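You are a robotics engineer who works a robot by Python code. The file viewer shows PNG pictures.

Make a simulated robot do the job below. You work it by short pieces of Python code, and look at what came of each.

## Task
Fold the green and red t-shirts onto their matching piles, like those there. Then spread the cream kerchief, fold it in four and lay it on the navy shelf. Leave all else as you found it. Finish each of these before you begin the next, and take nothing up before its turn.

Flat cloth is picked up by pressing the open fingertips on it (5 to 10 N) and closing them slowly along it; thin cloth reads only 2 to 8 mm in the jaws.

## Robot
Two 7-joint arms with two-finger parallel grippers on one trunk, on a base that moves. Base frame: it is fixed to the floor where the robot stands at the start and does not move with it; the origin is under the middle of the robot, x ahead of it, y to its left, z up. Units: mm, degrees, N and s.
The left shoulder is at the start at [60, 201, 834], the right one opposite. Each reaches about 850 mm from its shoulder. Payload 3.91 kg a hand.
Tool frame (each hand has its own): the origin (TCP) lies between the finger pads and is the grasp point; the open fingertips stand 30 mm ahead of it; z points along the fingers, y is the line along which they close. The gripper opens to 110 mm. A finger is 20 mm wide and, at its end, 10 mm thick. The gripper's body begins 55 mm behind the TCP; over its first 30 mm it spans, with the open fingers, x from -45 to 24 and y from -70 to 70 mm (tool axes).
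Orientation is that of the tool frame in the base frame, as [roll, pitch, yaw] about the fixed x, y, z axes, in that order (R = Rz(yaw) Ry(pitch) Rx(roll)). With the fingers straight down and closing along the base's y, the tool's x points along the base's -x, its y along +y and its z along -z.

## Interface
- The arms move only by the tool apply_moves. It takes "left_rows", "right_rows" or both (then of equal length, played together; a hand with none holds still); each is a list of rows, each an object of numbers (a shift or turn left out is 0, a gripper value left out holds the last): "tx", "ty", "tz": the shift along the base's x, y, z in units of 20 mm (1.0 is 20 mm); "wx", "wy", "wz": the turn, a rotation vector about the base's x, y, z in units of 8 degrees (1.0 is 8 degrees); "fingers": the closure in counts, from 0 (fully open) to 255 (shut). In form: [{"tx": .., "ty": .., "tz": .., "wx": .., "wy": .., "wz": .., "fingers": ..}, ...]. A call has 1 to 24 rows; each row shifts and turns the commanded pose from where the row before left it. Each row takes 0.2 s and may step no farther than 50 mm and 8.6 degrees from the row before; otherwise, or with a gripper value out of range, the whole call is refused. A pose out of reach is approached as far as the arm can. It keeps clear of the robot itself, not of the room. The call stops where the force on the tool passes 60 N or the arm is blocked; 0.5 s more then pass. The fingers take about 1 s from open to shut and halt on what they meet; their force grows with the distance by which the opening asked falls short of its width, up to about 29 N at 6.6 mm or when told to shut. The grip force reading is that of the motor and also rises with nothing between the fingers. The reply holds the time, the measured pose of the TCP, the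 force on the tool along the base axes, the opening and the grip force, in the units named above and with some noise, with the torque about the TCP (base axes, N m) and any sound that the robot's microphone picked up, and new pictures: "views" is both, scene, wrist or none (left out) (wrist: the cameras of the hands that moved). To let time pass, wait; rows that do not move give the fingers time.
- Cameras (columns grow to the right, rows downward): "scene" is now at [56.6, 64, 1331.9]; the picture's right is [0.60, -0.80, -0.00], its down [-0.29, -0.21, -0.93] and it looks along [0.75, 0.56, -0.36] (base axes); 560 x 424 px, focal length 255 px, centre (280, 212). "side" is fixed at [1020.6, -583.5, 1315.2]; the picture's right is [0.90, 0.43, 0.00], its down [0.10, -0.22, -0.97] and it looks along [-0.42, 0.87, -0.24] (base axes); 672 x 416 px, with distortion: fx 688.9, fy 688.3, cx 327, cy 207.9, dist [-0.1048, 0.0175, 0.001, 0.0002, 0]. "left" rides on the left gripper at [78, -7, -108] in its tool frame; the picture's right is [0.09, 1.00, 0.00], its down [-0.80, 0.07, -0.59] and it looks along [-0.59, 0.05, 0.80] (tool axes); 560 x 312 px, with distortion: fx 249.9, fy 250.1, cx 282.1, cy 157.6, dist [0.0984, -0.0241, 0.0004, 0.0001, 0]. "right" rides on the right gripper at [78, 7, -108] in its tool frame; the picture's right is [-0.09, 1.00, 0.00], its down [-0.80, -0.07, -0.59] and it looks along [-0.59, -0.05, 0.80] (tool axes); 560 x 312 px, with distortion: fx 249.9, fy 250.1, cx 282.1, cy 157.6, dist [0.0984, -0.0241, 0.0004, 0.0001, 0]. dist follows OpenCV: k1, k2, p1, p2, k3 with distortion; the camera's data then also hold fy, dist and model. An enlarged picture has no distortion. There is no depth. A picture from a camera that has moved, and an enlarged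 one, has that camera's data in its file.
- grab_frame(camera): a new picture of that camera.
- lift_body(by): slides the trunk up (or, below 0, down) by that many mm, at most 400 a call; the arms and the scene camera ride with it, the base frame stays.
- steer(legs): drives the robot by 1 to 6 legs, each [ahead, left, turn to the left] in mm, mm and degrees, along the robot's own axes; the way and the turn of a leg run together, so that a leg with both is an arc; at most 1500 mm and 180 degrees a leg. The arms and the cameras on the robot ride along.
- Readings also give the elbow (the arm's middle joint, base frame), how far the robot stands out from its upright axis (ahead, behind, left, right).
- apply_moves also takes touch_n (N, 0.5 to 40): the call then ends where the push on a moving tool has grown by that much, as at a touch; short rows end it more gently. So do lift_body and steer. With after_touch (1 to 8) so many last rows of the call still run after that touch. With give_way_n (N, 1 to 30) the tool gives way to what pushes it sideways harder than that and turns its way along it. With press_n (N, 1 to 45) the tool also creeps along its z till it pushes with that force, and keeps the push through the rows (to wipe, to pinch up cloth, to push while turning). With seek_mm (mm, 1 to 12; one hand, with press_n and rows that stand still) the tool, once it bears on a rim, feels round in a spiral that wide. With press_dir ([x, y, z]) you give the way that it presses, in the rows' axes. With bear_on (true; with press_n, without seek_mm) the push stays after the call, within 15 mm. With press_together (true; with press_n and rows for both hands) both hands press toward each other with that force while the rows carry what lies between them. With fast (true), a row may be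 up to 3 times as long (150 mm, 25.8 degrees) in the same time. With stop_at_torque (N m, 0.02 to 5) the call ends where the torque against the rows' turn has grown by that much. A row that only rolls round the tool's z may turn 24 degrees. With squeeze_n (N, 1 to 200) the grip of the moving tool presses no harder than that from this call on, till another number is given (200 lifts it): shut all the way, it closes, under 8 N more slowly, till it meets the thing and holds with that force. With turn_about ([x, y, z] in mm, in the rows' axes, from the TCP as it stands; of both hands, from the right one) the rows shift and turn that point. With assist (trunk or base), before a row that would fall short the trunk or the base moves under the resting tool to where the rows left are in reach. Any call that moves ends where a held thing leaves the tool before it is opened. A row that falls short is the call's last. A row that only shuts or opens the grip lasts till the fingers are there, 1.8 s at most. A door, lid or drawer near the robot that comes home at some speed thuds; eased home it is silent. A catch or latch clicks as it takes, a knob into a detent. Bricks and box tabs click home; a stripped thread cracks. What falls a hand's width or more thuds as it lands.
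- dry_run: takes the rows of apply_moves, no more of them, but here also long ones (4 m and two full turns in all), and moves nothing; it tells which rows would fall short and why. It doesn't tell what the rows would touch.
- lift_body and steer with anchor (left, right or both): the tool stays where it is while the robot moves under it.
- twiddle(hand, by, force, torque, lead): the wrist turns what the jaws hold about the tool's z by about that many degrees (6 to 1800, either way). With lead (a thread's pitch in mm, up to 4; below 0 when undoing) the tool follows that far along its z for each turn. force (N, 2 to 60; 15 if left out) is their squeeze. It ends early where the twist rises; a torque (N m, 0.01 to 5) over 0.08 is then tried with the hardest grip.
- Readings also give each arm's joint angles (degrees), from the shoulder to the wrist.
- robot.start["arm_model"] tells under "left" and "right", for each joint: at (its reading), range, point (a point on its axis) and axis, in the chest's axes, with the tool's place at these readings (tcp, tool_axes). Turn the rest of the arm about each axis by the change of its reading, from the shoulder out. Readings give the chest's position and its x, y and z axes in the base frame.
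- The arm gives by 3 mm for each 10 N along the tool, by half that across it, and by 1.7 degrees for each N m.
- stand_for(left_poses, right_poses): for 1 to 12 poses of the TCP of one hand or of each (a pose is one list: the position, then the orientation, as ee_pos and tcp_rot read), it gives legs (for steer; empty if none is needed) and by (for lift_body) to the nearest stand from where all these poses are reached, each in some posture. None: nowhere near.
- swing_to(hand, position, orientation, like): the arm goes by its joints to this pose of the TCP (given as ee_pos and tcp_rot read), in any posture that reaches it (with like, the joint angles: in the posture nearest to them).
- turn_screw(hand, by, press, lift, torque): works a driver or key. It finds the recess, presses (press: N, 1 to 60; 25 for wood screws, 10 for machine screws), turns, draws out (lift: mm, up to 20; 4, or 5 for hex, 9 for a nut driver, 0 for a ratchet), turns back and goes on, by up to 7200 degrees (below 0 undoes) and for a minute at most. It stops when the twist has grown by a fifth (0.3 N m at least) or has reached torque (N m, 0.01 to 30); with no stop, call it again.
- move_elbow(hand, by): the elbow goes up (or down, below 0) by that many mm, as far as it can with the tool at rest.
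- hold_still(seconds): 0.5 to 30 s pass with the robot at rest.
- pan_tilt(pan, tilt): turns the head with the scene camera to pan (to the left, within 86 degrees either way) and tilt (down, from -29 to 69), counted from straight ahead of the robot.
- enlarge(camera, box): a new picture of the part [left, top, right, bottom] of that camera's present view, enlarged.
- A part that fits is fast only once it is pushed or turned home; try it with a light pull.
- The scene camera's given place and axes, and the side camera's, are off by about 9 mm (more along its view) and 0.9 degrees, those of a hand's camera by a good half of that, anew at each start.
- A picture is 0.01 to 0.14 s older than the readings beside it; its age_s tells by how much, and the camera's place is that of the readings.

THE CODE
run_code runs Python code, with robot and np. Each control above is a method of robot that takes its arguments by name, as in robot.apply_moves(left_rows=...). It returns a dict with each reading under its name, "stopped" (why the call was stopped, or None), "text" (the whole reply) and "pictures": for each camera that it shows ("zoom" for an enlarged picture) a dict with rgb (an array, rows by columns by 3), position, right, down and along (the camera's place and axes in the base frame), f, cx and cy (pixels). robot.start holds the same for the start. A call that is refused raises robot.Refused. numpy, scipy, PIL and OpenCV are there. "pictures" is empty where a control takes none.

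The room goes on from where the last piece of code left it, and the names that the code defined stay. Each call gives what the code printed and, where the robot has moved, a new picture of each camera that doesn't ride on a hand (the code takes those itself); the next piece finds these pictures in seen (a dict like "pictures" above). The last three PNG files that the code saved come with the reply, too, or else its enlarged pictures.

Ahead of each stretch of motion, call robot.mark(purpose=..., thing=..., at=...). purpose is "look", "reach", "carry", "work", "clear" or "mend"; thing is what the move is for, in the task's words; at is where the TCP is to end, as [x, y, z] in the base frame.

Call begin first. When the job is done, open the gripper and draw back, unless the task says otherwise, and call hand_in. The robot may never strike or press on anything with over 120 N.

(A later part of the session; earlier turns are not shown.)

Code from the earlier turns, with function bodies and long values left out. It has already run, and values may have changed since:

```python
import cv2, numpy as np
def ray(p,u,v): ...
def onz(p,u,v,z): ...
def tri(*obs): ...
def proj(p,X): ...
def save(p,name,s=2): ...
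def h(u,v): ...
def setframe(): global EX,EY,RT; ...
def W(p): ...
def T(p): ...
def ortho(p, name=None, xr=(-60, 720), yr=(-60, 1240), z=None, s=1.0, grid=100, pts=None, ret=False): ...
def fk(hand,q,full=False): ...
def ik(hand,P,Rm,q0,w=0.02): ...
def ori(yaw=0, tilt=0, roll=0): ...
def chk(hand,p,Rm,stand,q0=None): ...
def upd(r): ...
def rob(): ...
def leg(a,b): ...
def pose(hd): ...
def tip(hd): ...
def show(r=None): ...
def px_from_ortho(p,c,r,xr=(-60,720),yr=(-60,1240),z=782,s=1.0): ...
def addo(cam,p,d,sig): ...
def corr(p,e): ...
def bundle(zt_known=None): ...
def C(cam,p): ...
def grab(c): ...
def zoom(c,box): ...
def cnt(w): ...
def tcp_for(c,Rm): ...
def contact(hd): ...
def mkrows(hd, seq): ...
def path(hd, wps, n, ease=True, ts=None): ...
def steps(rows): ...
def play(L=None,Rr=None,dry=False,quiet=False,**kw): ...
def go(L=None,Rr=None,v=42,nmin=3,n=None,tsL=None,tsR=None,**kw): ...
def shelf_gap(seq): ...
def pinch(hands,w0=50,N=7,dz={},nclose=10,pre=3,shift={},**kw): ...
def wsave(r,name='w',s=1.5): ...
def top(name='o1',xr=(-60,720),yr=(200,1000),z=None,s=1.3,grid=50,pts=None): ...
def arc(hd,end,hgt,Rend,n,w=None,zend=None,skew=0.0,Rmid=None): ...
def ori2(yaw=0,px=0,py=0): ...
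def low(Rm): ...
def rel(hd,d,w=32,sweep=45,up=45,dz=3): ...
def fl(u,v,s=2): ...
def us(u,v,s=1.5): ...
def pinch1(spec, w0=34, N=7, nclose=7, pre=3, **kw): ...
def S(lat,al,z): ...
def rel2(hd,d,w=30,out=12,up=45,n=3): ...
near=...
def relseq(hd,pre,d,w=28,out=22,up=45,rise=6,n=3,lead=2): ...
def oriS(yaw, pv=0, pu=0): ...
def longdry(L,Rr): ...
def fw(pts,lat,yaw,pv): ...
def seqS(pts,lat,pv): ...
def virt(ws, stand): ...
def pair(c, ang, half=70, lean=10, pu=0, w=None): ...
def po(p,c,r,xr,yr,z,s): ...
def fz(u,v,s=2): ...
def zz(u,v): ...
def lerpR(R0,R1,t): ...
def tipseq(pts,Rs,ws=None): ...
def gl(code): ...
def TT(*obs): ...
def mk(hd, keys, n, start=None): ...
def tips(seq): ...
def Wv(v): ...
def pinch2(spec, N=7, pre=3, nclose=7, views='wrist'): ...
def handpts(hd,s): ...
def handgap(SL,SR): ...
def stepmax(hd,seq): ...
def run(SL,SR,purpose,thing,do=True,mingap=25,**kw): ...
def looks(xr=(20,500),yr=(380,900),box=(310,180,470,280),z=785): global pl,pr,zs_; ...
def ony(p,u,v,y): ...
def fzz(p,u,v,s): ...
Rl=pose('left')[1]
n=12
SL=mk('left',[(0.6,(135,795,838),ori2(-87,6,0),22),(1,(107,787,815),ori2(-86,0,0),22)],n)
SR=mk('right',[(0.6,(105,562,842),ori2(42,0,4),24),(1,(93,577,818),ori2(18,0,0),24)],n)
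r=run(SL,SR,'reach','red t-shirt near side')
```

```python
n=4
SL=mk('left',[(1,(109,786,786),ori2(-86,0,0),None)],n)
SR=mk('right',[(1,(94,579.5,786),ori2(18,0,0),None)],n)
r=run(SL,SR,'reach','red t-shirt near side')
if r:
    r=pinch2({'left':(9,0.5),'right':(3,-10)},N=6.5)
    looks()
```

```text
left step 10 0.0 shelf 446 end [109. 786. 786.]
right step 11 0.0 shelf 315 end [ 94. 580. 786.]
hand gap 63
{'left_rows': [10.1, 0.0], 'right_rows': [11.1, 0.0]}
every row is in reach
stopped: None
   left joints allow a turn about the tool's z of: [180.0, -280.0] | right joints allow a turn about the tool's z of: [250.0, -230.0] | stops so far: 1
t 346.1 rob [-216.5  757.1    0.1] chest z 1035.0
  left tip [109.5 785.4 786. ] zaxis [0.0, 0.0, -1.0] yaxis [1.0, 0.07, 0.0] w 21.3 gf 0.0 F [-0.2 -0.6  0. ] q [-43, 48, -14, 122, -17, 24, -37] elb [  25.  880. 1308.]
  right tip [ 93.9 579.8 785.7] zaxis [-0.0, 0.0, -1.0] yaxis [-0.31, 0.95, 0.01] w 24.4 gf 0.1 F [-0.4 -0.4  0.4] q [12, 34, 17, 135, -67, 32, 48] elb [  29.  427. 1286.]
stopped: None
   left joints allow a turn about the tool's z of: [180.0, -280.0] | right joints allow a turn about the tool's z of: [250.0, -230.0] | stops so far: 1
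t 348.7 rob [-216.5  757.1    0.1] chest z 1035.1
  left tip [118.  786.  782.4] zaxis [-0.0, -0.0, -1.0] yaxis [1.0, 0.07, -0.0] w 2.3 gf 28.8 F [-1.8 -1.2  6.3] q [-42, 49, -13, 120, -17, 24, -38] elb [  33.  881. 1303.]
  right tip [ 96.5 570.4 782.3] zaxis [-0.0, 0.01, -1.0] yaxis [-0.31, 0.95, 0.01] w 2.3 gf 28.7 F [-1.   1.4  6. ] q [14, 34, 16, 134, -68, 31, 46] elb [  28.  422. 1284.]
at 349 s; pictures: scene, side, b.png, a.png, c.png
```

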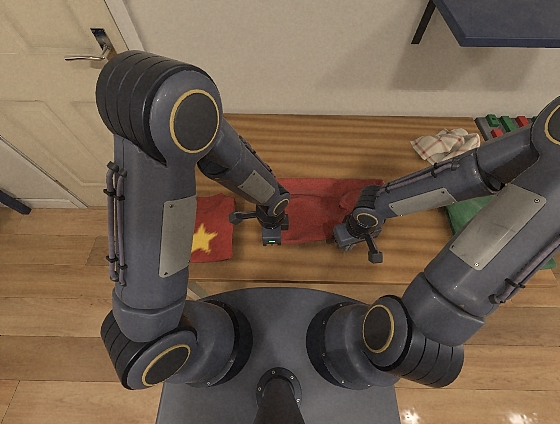

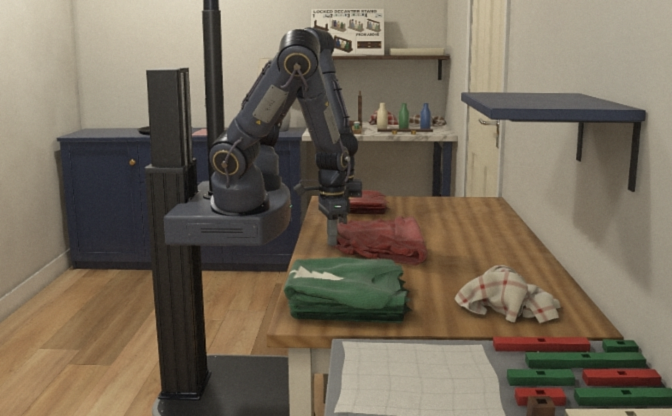

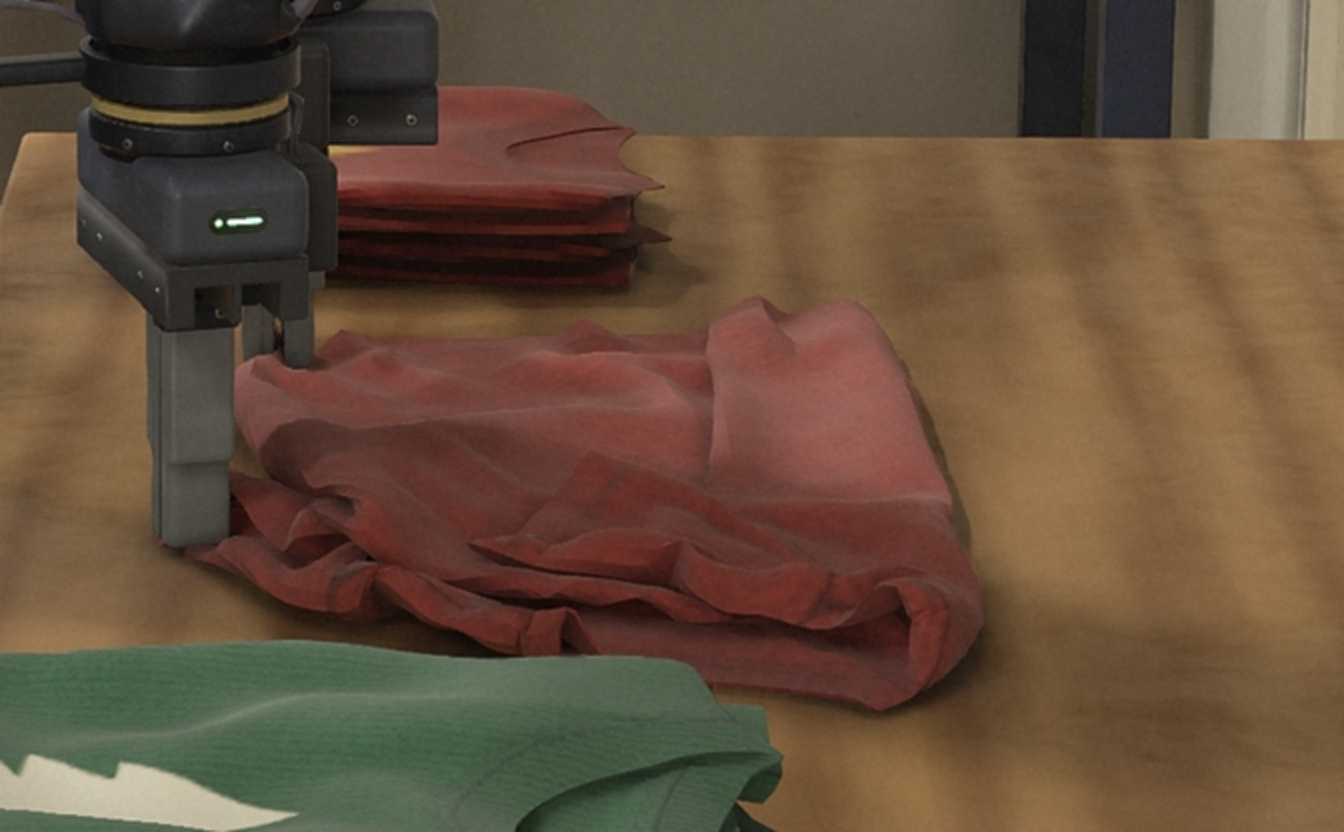

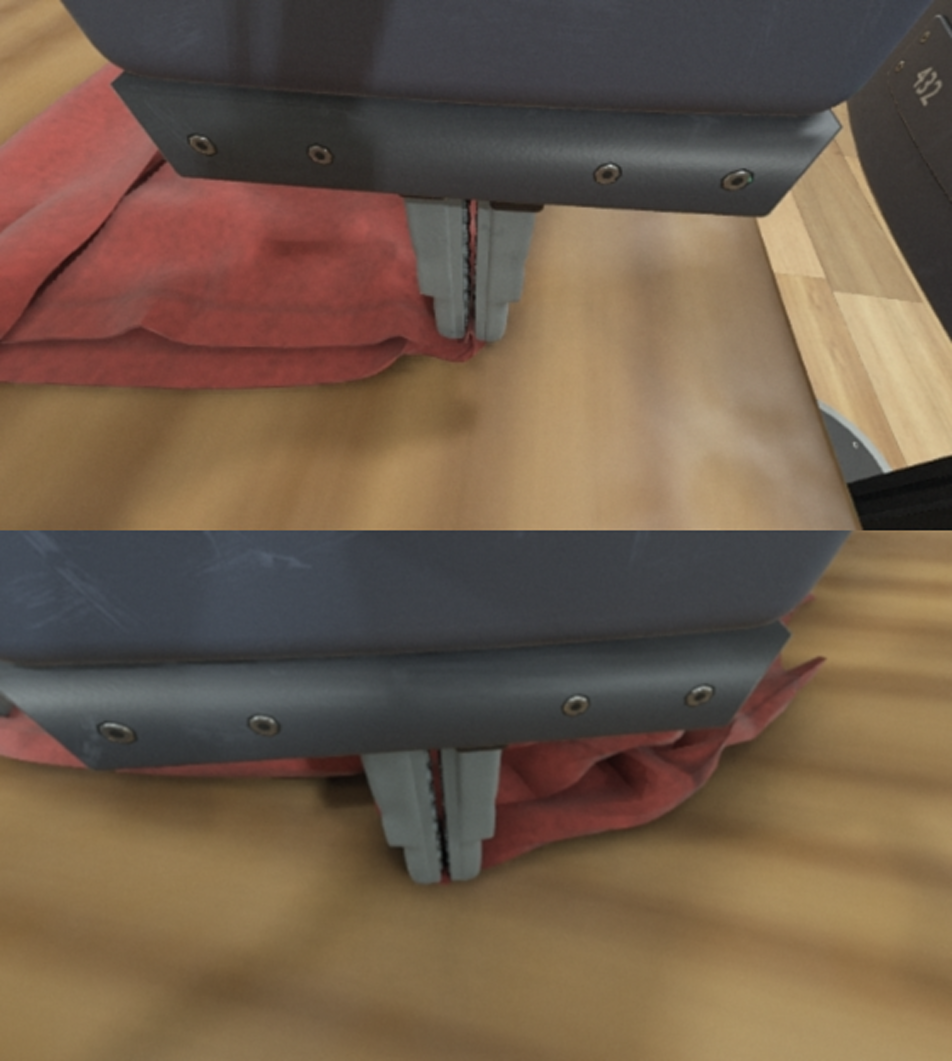

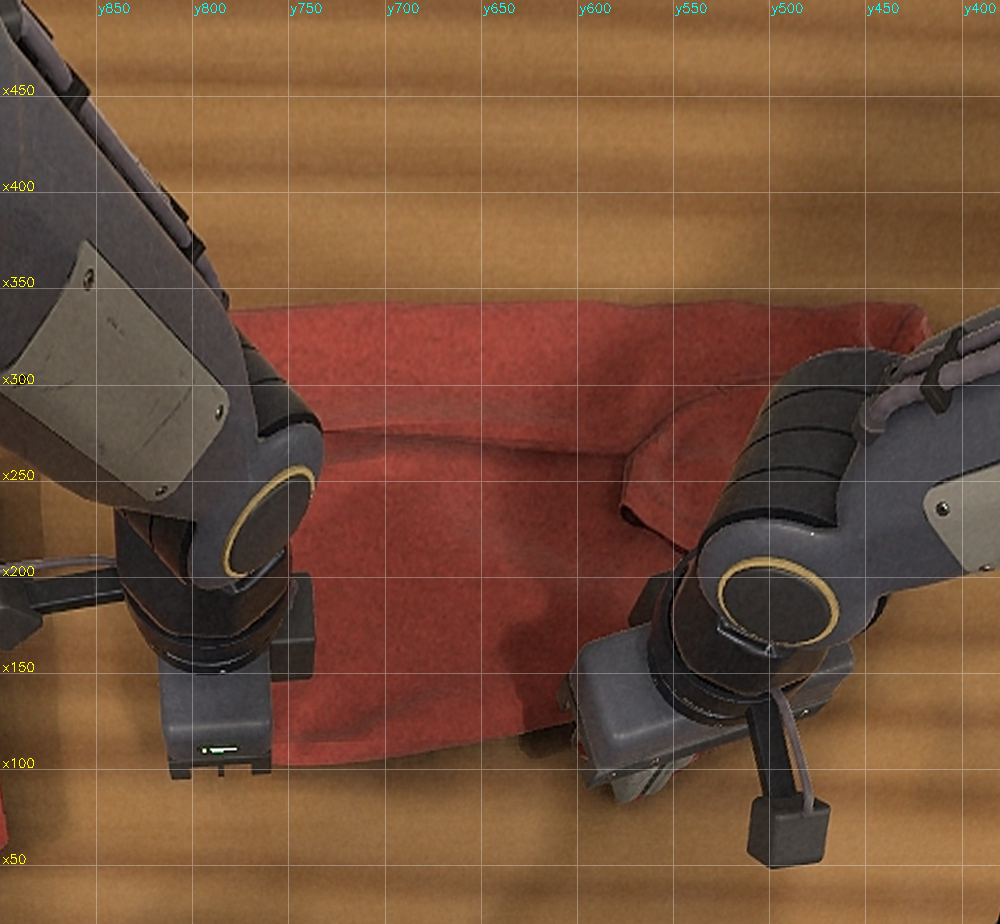

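```python
n=10
SL=mk('left',[(0.2,(117,788,792),ori2(-86,0,0),None),(1,(114,817,795),ori2(-88,0,-4),None)],n)
SR=mk('right',[(0.2,(90,564,797),ori2(26,0,2),None),(0.6,(60,525,812),ori2(52,0,8),None),(1,(44,484,802),ori2(76,0,12),None)],n)
r=run(SL,SR,'work','red t-shirt near sleeve')
if r: looks(box=(300,180,460,280))
```

```text
left step 5 0.6 shelf 446 end [114. 817. 795.]
right step 15 6.7 shelf 310 end [ 44. 484. 802.]
hand gap 76
{'left_rows': [5.4, 0.6], 'right_rows': [15.3, 6.7]}
every row is in reach
stopped: None
   left joints allow a turn about the tool's z of: [170.0, -300.0] | right joints allow a turn about the tool's z of: [350.0, -130.0] | stops so far: 1
t 351.2 rob [-216.5  757.1    0.1] chest z 1035.0
  left tip [114.2 816.8 792.8] zaxis [0.0, -0.07, -1.0] yaxis [1.0, 0.03, 0.0] w 2.3 gf 28.8 F [-0.4 -0.8 -0.4] q [-34, 42, -12, 125, -20, 21, -45] elb [  31.  929. 1314.]
  right tip [ 44.4 482.8 800.1] zaxis [0.0, 0.21, -0.98] yaxis [-0.97, 0.24, 0.05] w 2.1 gf 29.5 F [-0.3  0.7  0.2] q [64, 21, 37, 138, -45, 28, -64] elb [-101.  348. 1294.]
at 351 s; pictures: scene, side, b.png, a.png, c.png
```

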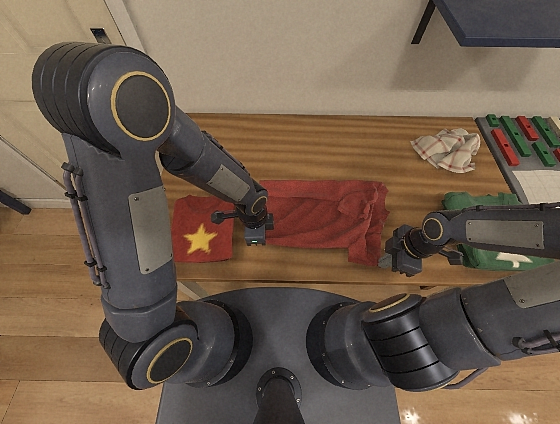

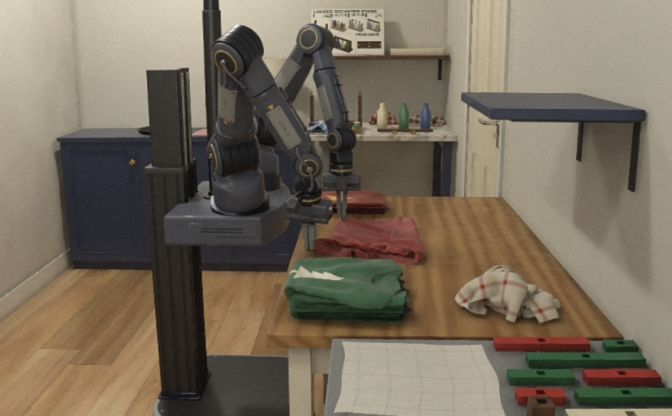

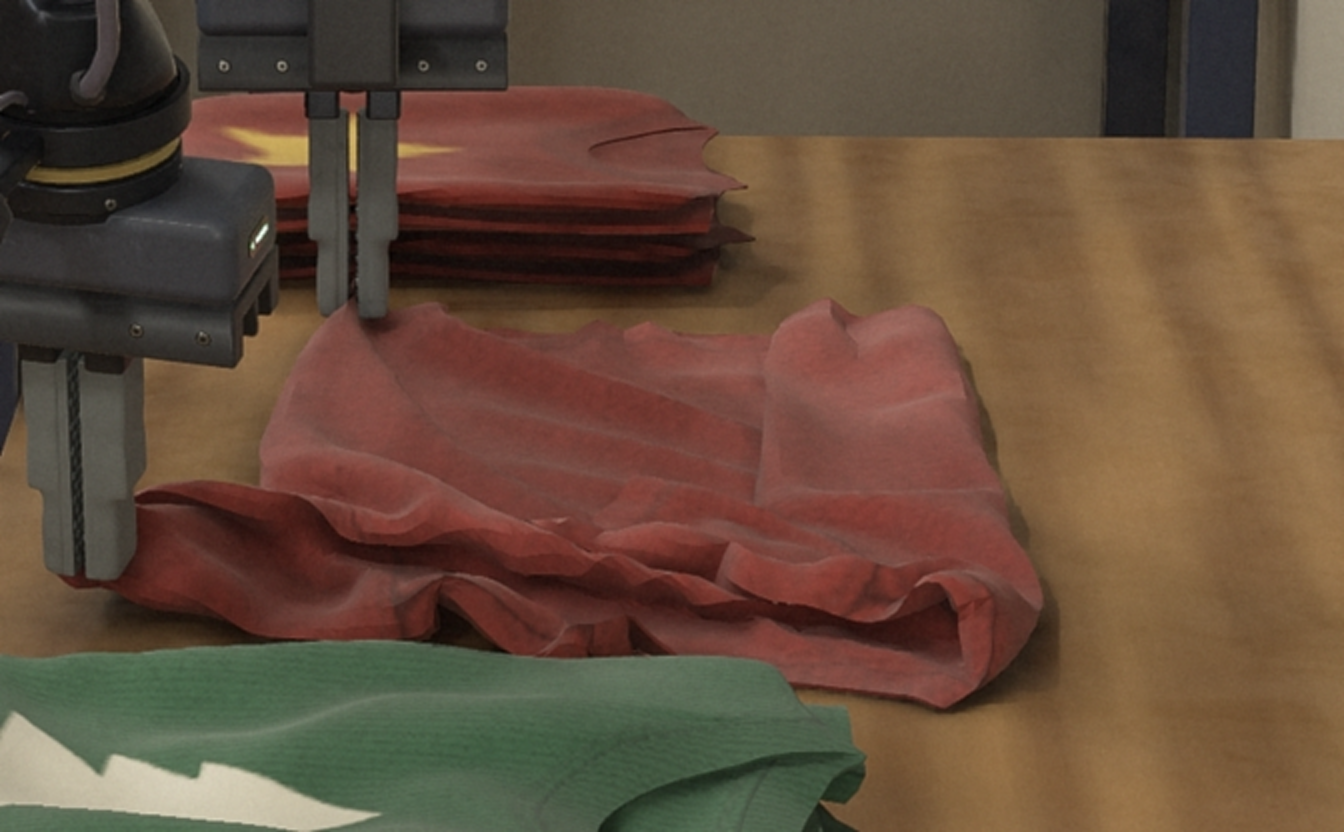

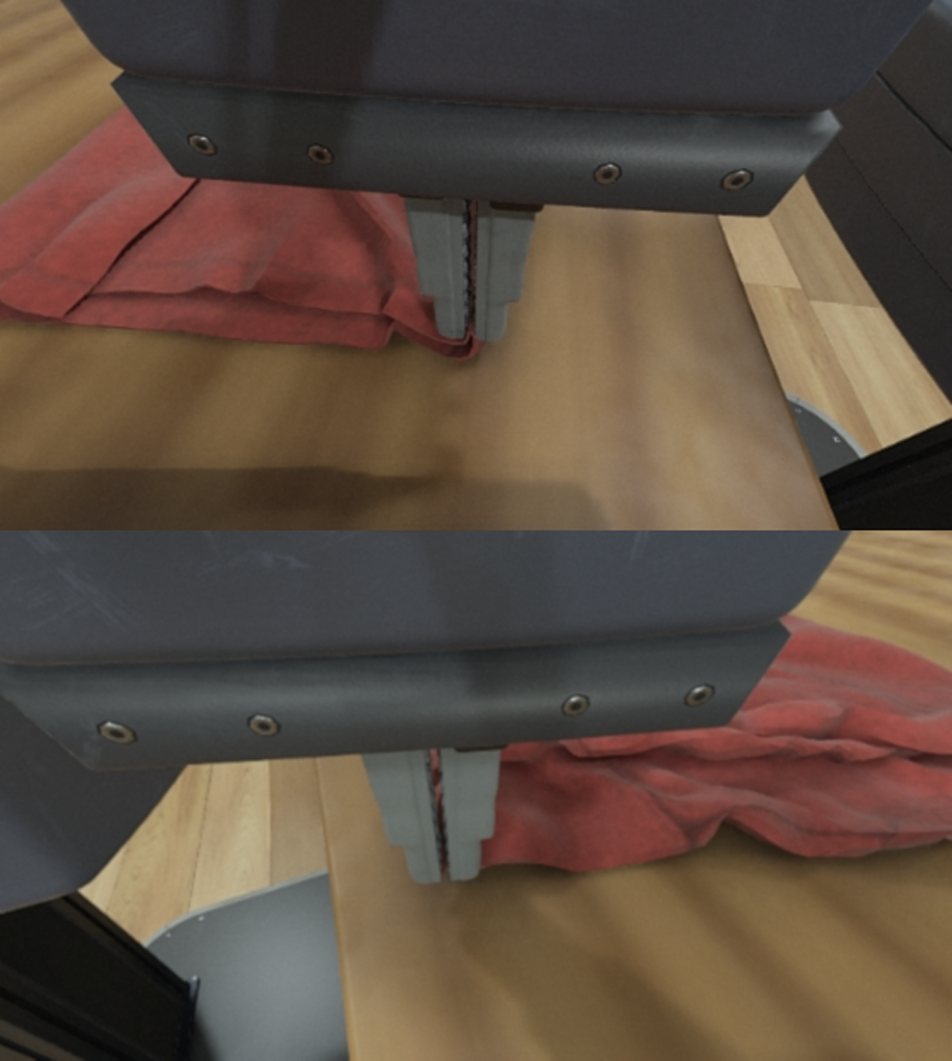

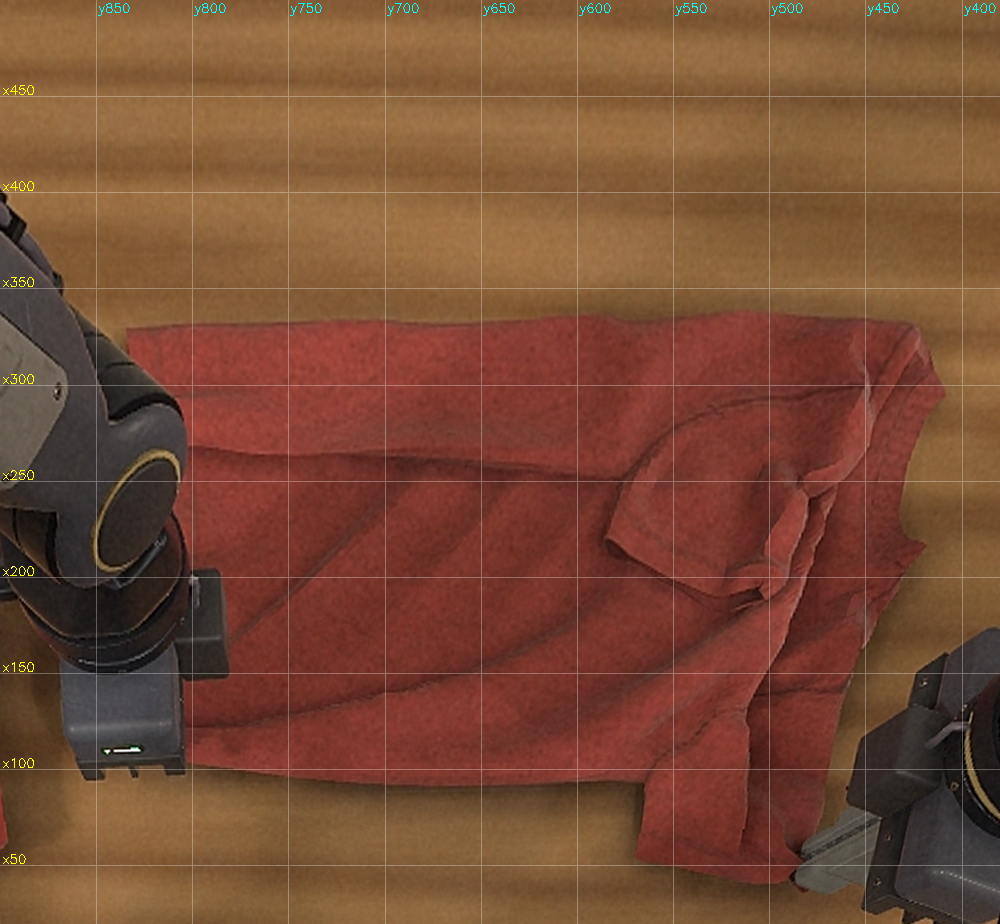

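```python
n=15
SL=mk('left',[(0.12,(114,821,800),ori2(-88,-2,-4),None),(0.3,(126,823,818),ori2(-88,-10,-4),None),(0.55,(168,823,832),ori2(-88,-22,-4),None),(0.82,(205,823,820),ori2(-88,-35,-4),None),(1,(214,823,806),ori2(-88,-40,-4),None)],n)
SR=mk('right',[(0.12,(46,468,812),ori2(80,-2,12),None),(0.3,(80,466,860),ori2(84,-9,12),None),(0.55,(172,466,895),ori2(88,-20,11),None),(0.82,(262,470,860),ori2(94,-31,9),None),(1,(290,476,822),ori2(98,-36,8),None)],n)
print(np.linalg.norm(tips(SL)-tips(SR),axis=1).round())
r=run(SL,SR,'work','red t-shirt near side')
if r: looks(box=(320,180,460,280))
```

```text
[351. 360. 362. 362. 362. 362. 362. 362. 362. 362. 361. 360. 359. 357.
 356.]
left step 15 3.2 shelf 418 end [214. 823. 806.]
right step 30 2.9 shelf 49 end [290. 476. 822.]
hand gap 247
{'left_rows': [14.8, 3.2], 'right_rows': [30.1, 2.9]}
every row is in reach
stopped: None
   left joints allow a turn about the tool's z of: [130.0, -280.0] | right joints allow a turn about the tool's z of: [280.0, -90.0] | stops so far: 1
t 354.9 rob [-216.5  757.1    0.1] chest z 1034.5
  left tip [214.  823.  805.9] zaxis [-0.64, -0.07, -0.76] yaxis [0.76, 0.04, -0.65] w 2.3 gf 29.3 F [-1.3 -1.1  0.4] q [-11, 66, 0, 69, -4, 86, -66] elb [ 147.  956. 1181.]
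  right tip [289.6 475.9 821.7] zaxis [-0.58, 0.14, -0.8] yaxis [-0.81, -0.14, 0.57] w 2.1 gf 29.1 F [ 1.6 -0.1  3.7] q [25, 69, 36, 49, -42, 107, -85] elb [ 130.  391. 1104.]
at 355 s; pictures: scene, side, b.png, a.png, c.png
```

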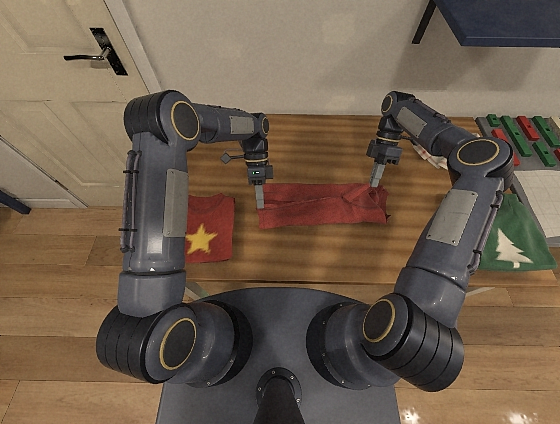

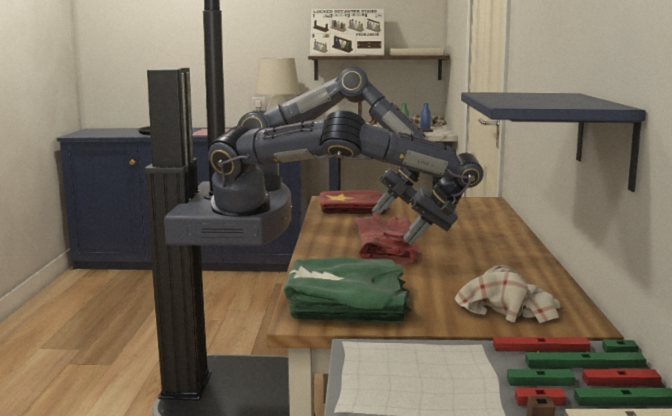

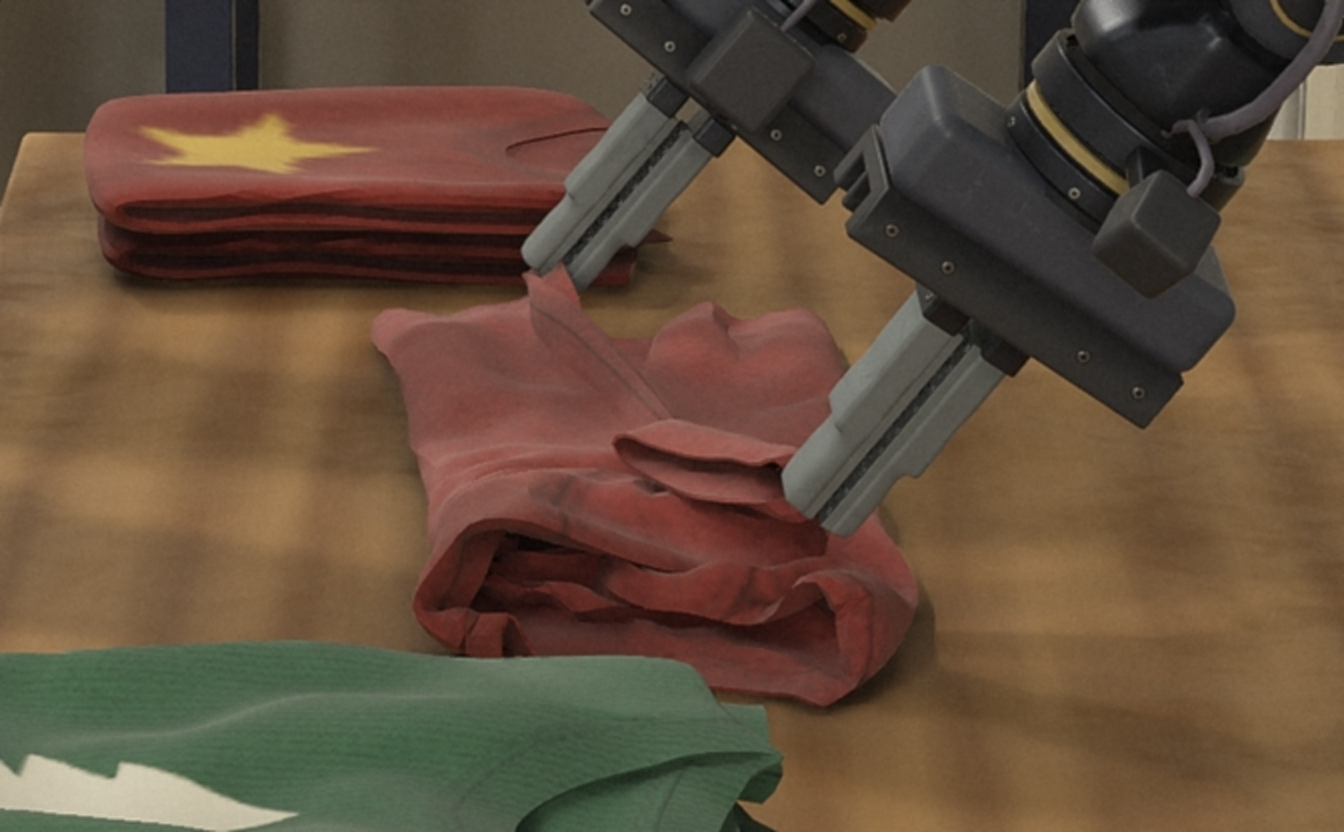

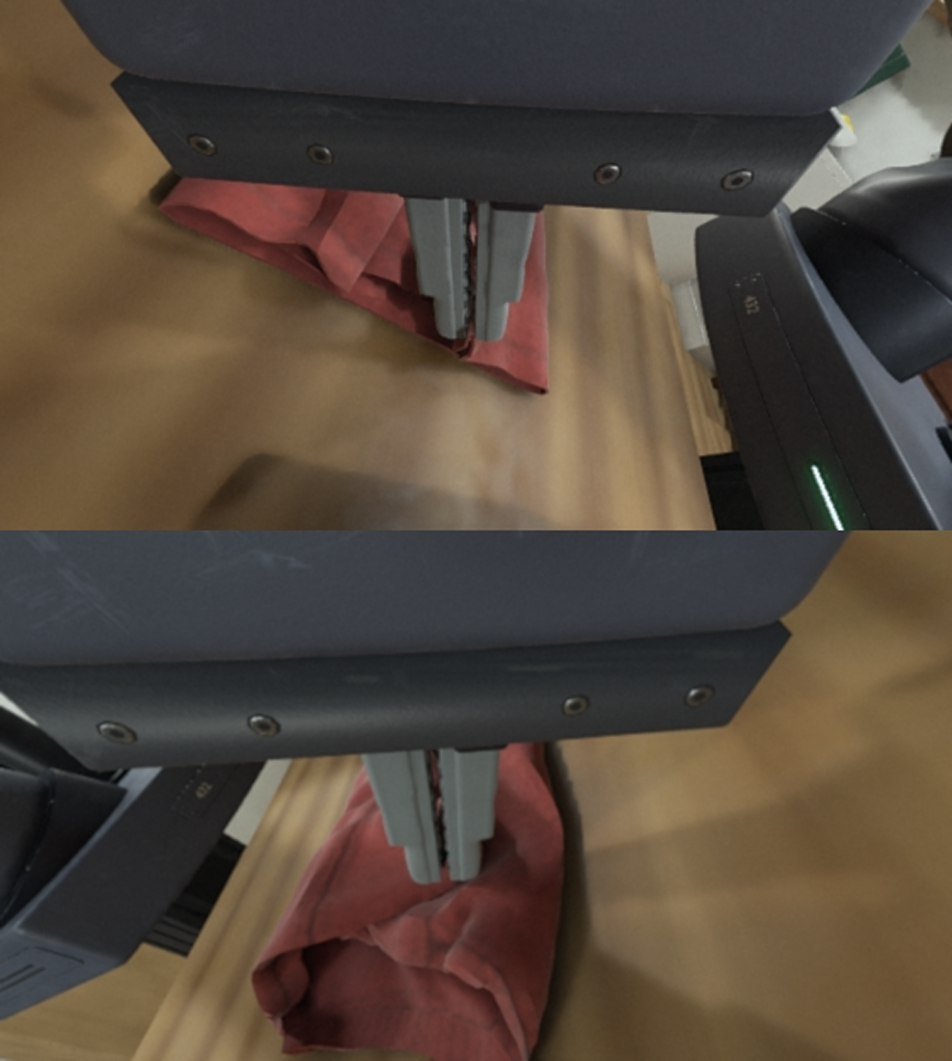

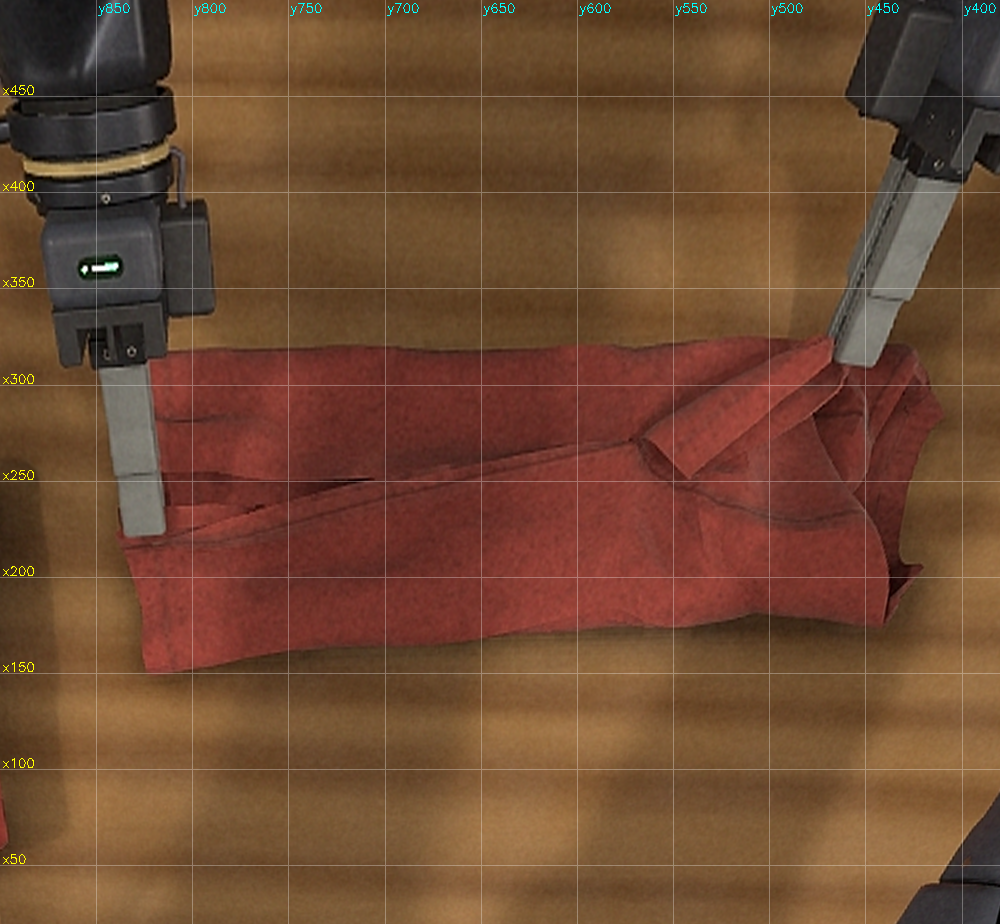

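```python
tl=tip('left'); Rl=pose('left')[1]; tr=tip('right'); Rr0=pose('right')[1]
n=12
SL=mk('left',[(2/n,(224,822,803),Rl,2.3),(3/n,(225,822,803),Rl,10),(5/n,(229,822,805),Rl,18),(8/n,(258,822,815),ori2(-86,-36,-3),20),(1,(275,800,868),ori2(-66,-18,0),28)],n)
SR=mk('right',[(2/n,(293,487,818),Rr0,2.1),(3/n,(293,488,818),Rr0,10),(5/n,(297,488,820),Rr0,18),(8/n,(322,486,836),ori2(104,-32,6),22),(1,(325,465,862),ori2(130,-22,2),30)],n)
for S_ in (SL,SR):
    for i in range(2): S_[i]=(S_[i][0],S_[i][1],None)
r=run(SL,SR,'clear','red t-shirt near side')
if r: looks(box=(320,180,460,280),xr=(80,420),z=795)
```

```text
left step 21 6.7 shelf 360 end [275. 800. 868.]
right step 12 7.2 shelf 53 end [325. 465. 862.]
hand gap 197
{'left_rows': [20.9, 6.7], 'right_rows': [12.3, 7.2]}
every row is in reach
stopped: None
   left joints allow a turn about the tool's z of: [150.0, -250.0] | right joints allow a turn about the tool's z of: [310.0, -60.0] | stops so far: 1
t 359.1 rob [-216.5  757.1    0.1] chest z 1034.5
  left tip [274.  799.5 867.9] zaxis [-0.31, -0.0, -0.95] yaxis [0.87, 0.41, -0.29] w 28.3 gf 0.1 F [-0.6 -0.8  0.1] q [-23, 57, -6, 71, -7, 77, -42] elb [ 103.  925. 1247.]
  right tip [325.3 465.3 862. ] zaxis [-0.37, 0.04, -0.93] yaxis [-0.72, -0.64, 0.26] w 30.4 gf 0.0 F [ 0.6 -0.3  2.3] q [26, 61, 41, 55, -50, 99, -116] elb [ 112.  385. 1145.]
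at 359 s; pictures: scene, side, b.png, a.png, c.png
```

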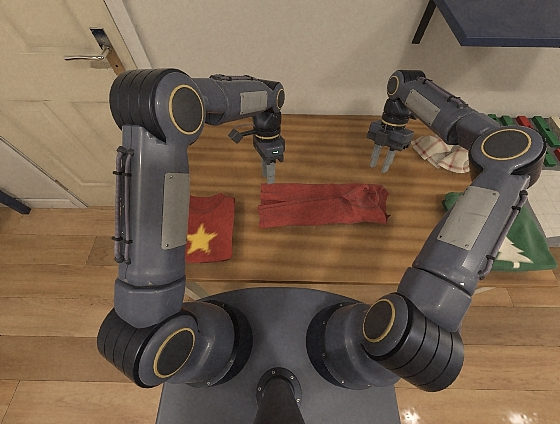

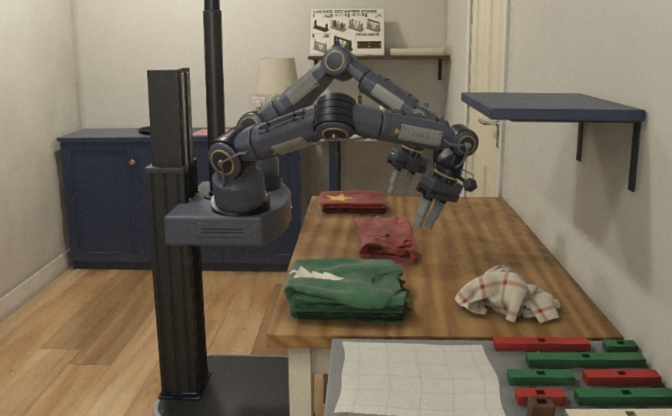

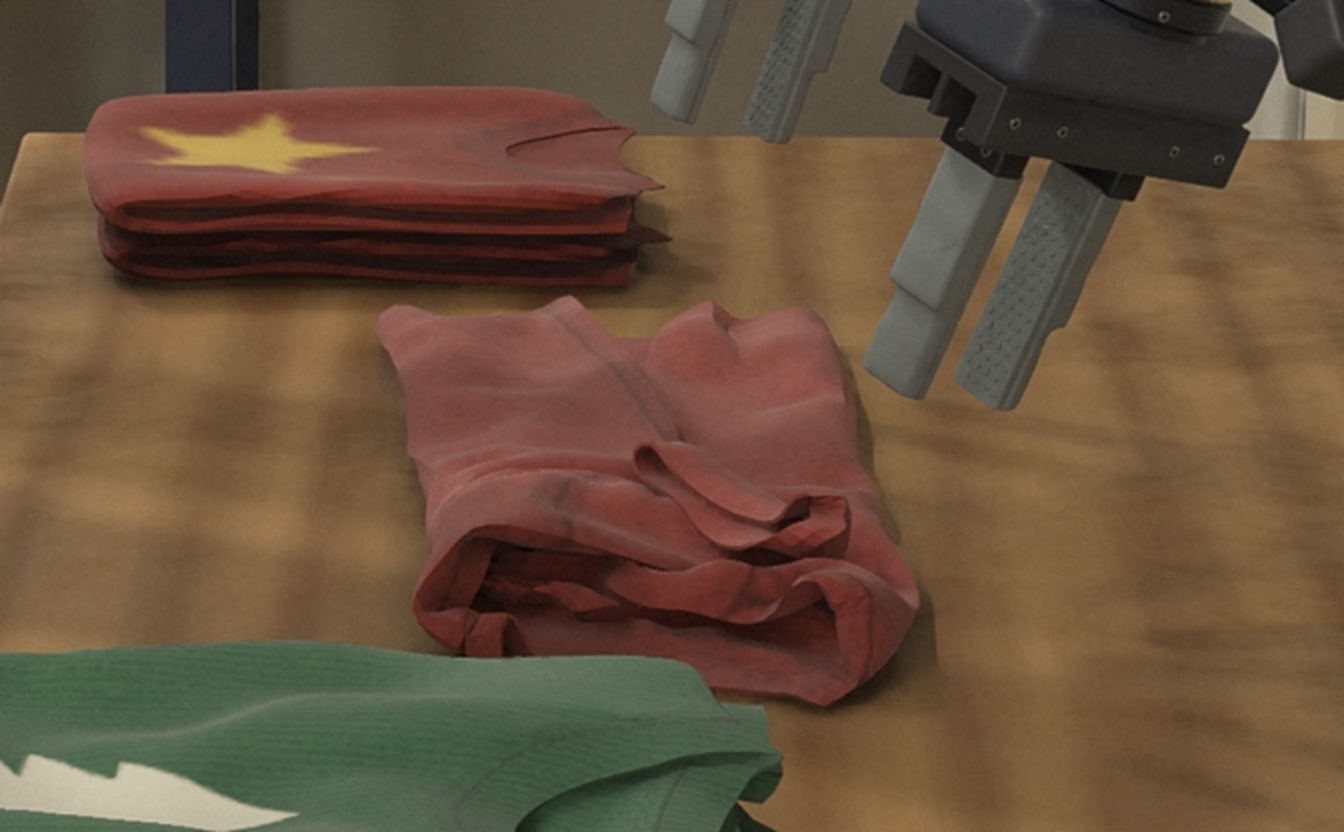

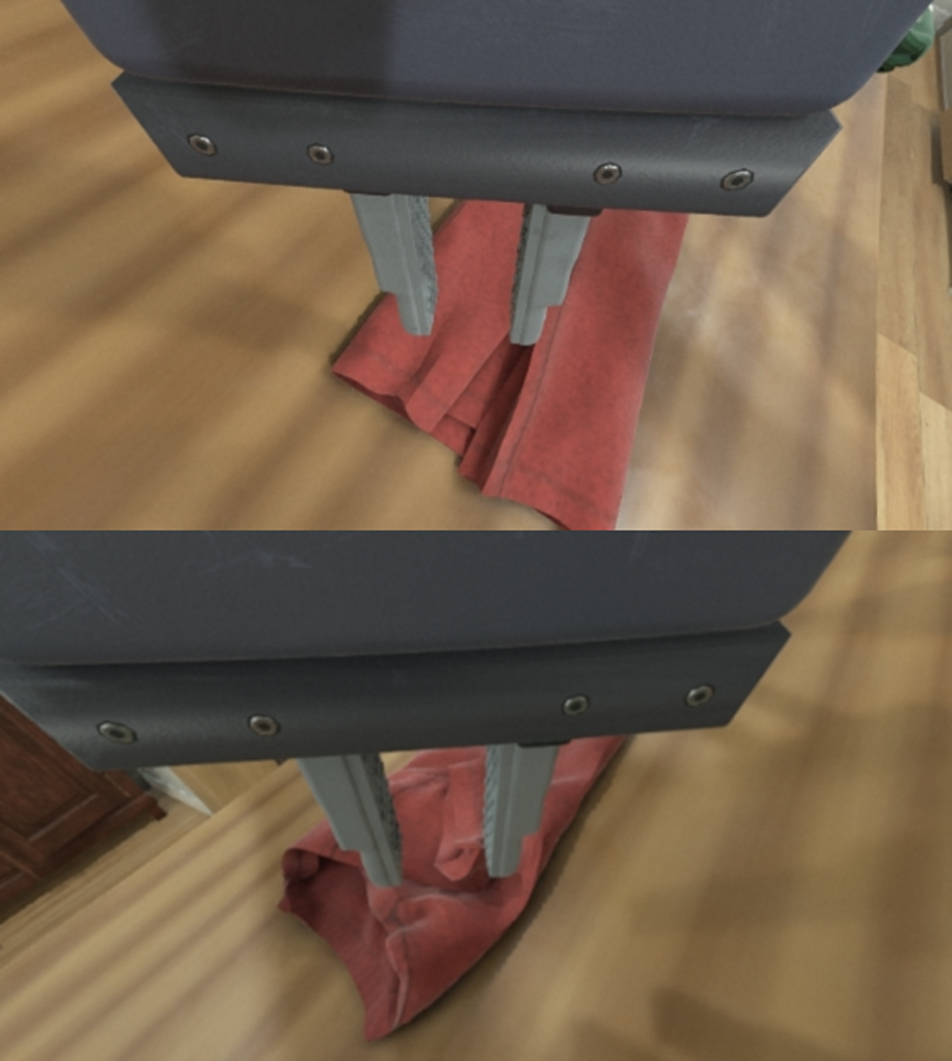

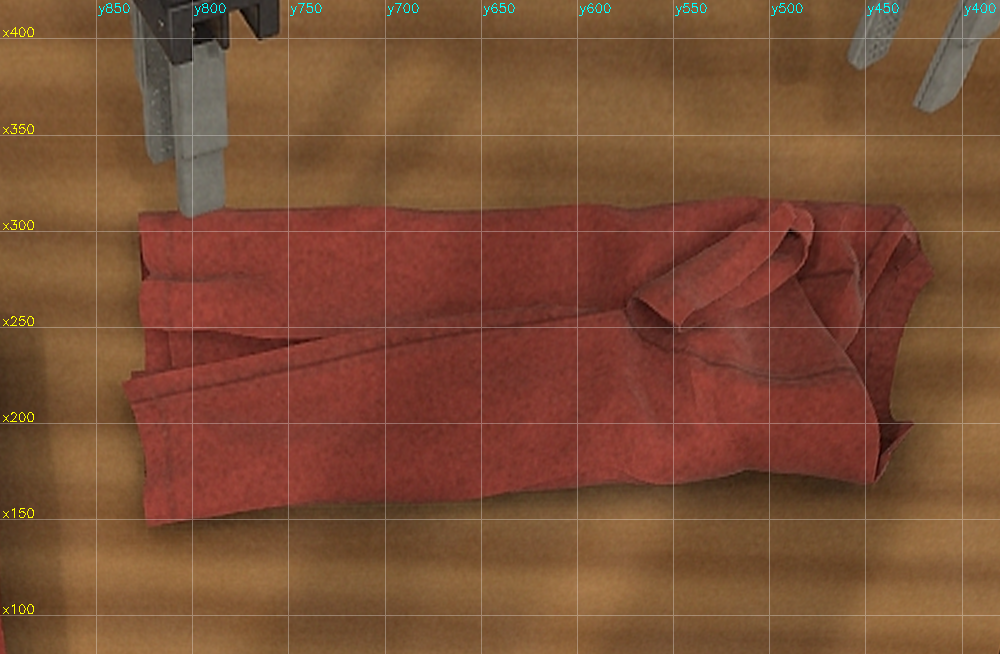

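```python
n=15
SL=mk('left',[(0.5,(215,610,885),ori2(-28,0,0),31),(0.85,(188,470,862),ori2(-4,8,0),32),(1,(186,456,842),ori2(0,9,0),32)],n)
SR=mk('right',[(0.6,(310,447,855),ori2(172,-11,0),32),(1,(303,444,840),ori2(180,-9,0),32)],n)
r=run(SL,SR,'reach','red t-shirt shoulders')
if r:
    pl=grab('left'); pr=grab('right')
    near('left',pl,'a',z=795,R=60); near('right',pr,'b',z=790,R=60)
    zs_=zoom('side',[345,200,435,275]); save(zs_,'c',1.7)
```

```text
left step 36 5.6 shelf 198 end [186. 456. 842.]
right step 4 4.8 shelf 48 end [303. 444. 840.]
hand gap 31
{'left_rows': [35.5, 5.6], 'right_rows': [4.1, 4.8]}
every row is in reach
stopped: None
   left joints allow a turn about the tool's z of: [250.0, -130.0] | right joints allow a turn about the tool's z of: [360.0, -20.0] | stops so far: 1
t 363.3 rob [-216.5  757.1    0.1] chest z 1035.7
  left tip [187.3 456.1 842.1] zaxis [0.15, 0.0, -0.99] yaxis [0.0, 1.0, 0.01] w 31.5 gf 0.1 F [-0.2 -0.2 -0.3] q [-67, 82, -22, 49, 5, 64, 56] elb [ -26.  690. 1188.]
  right tip [303.5 443.6 840.5] zaxis [-0.15, -0.0, -0.99] yaxis [-0.0, -1.0, 0.0] w 30.4 gf 0.0 F [ 0.  -0.4  1.4] q [39, 55, 51, 78, -60, 83, -158] elb [  61.  330. 1158.]
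at 363 s; pictures: scene, side, a.png, b.png, c.png
```

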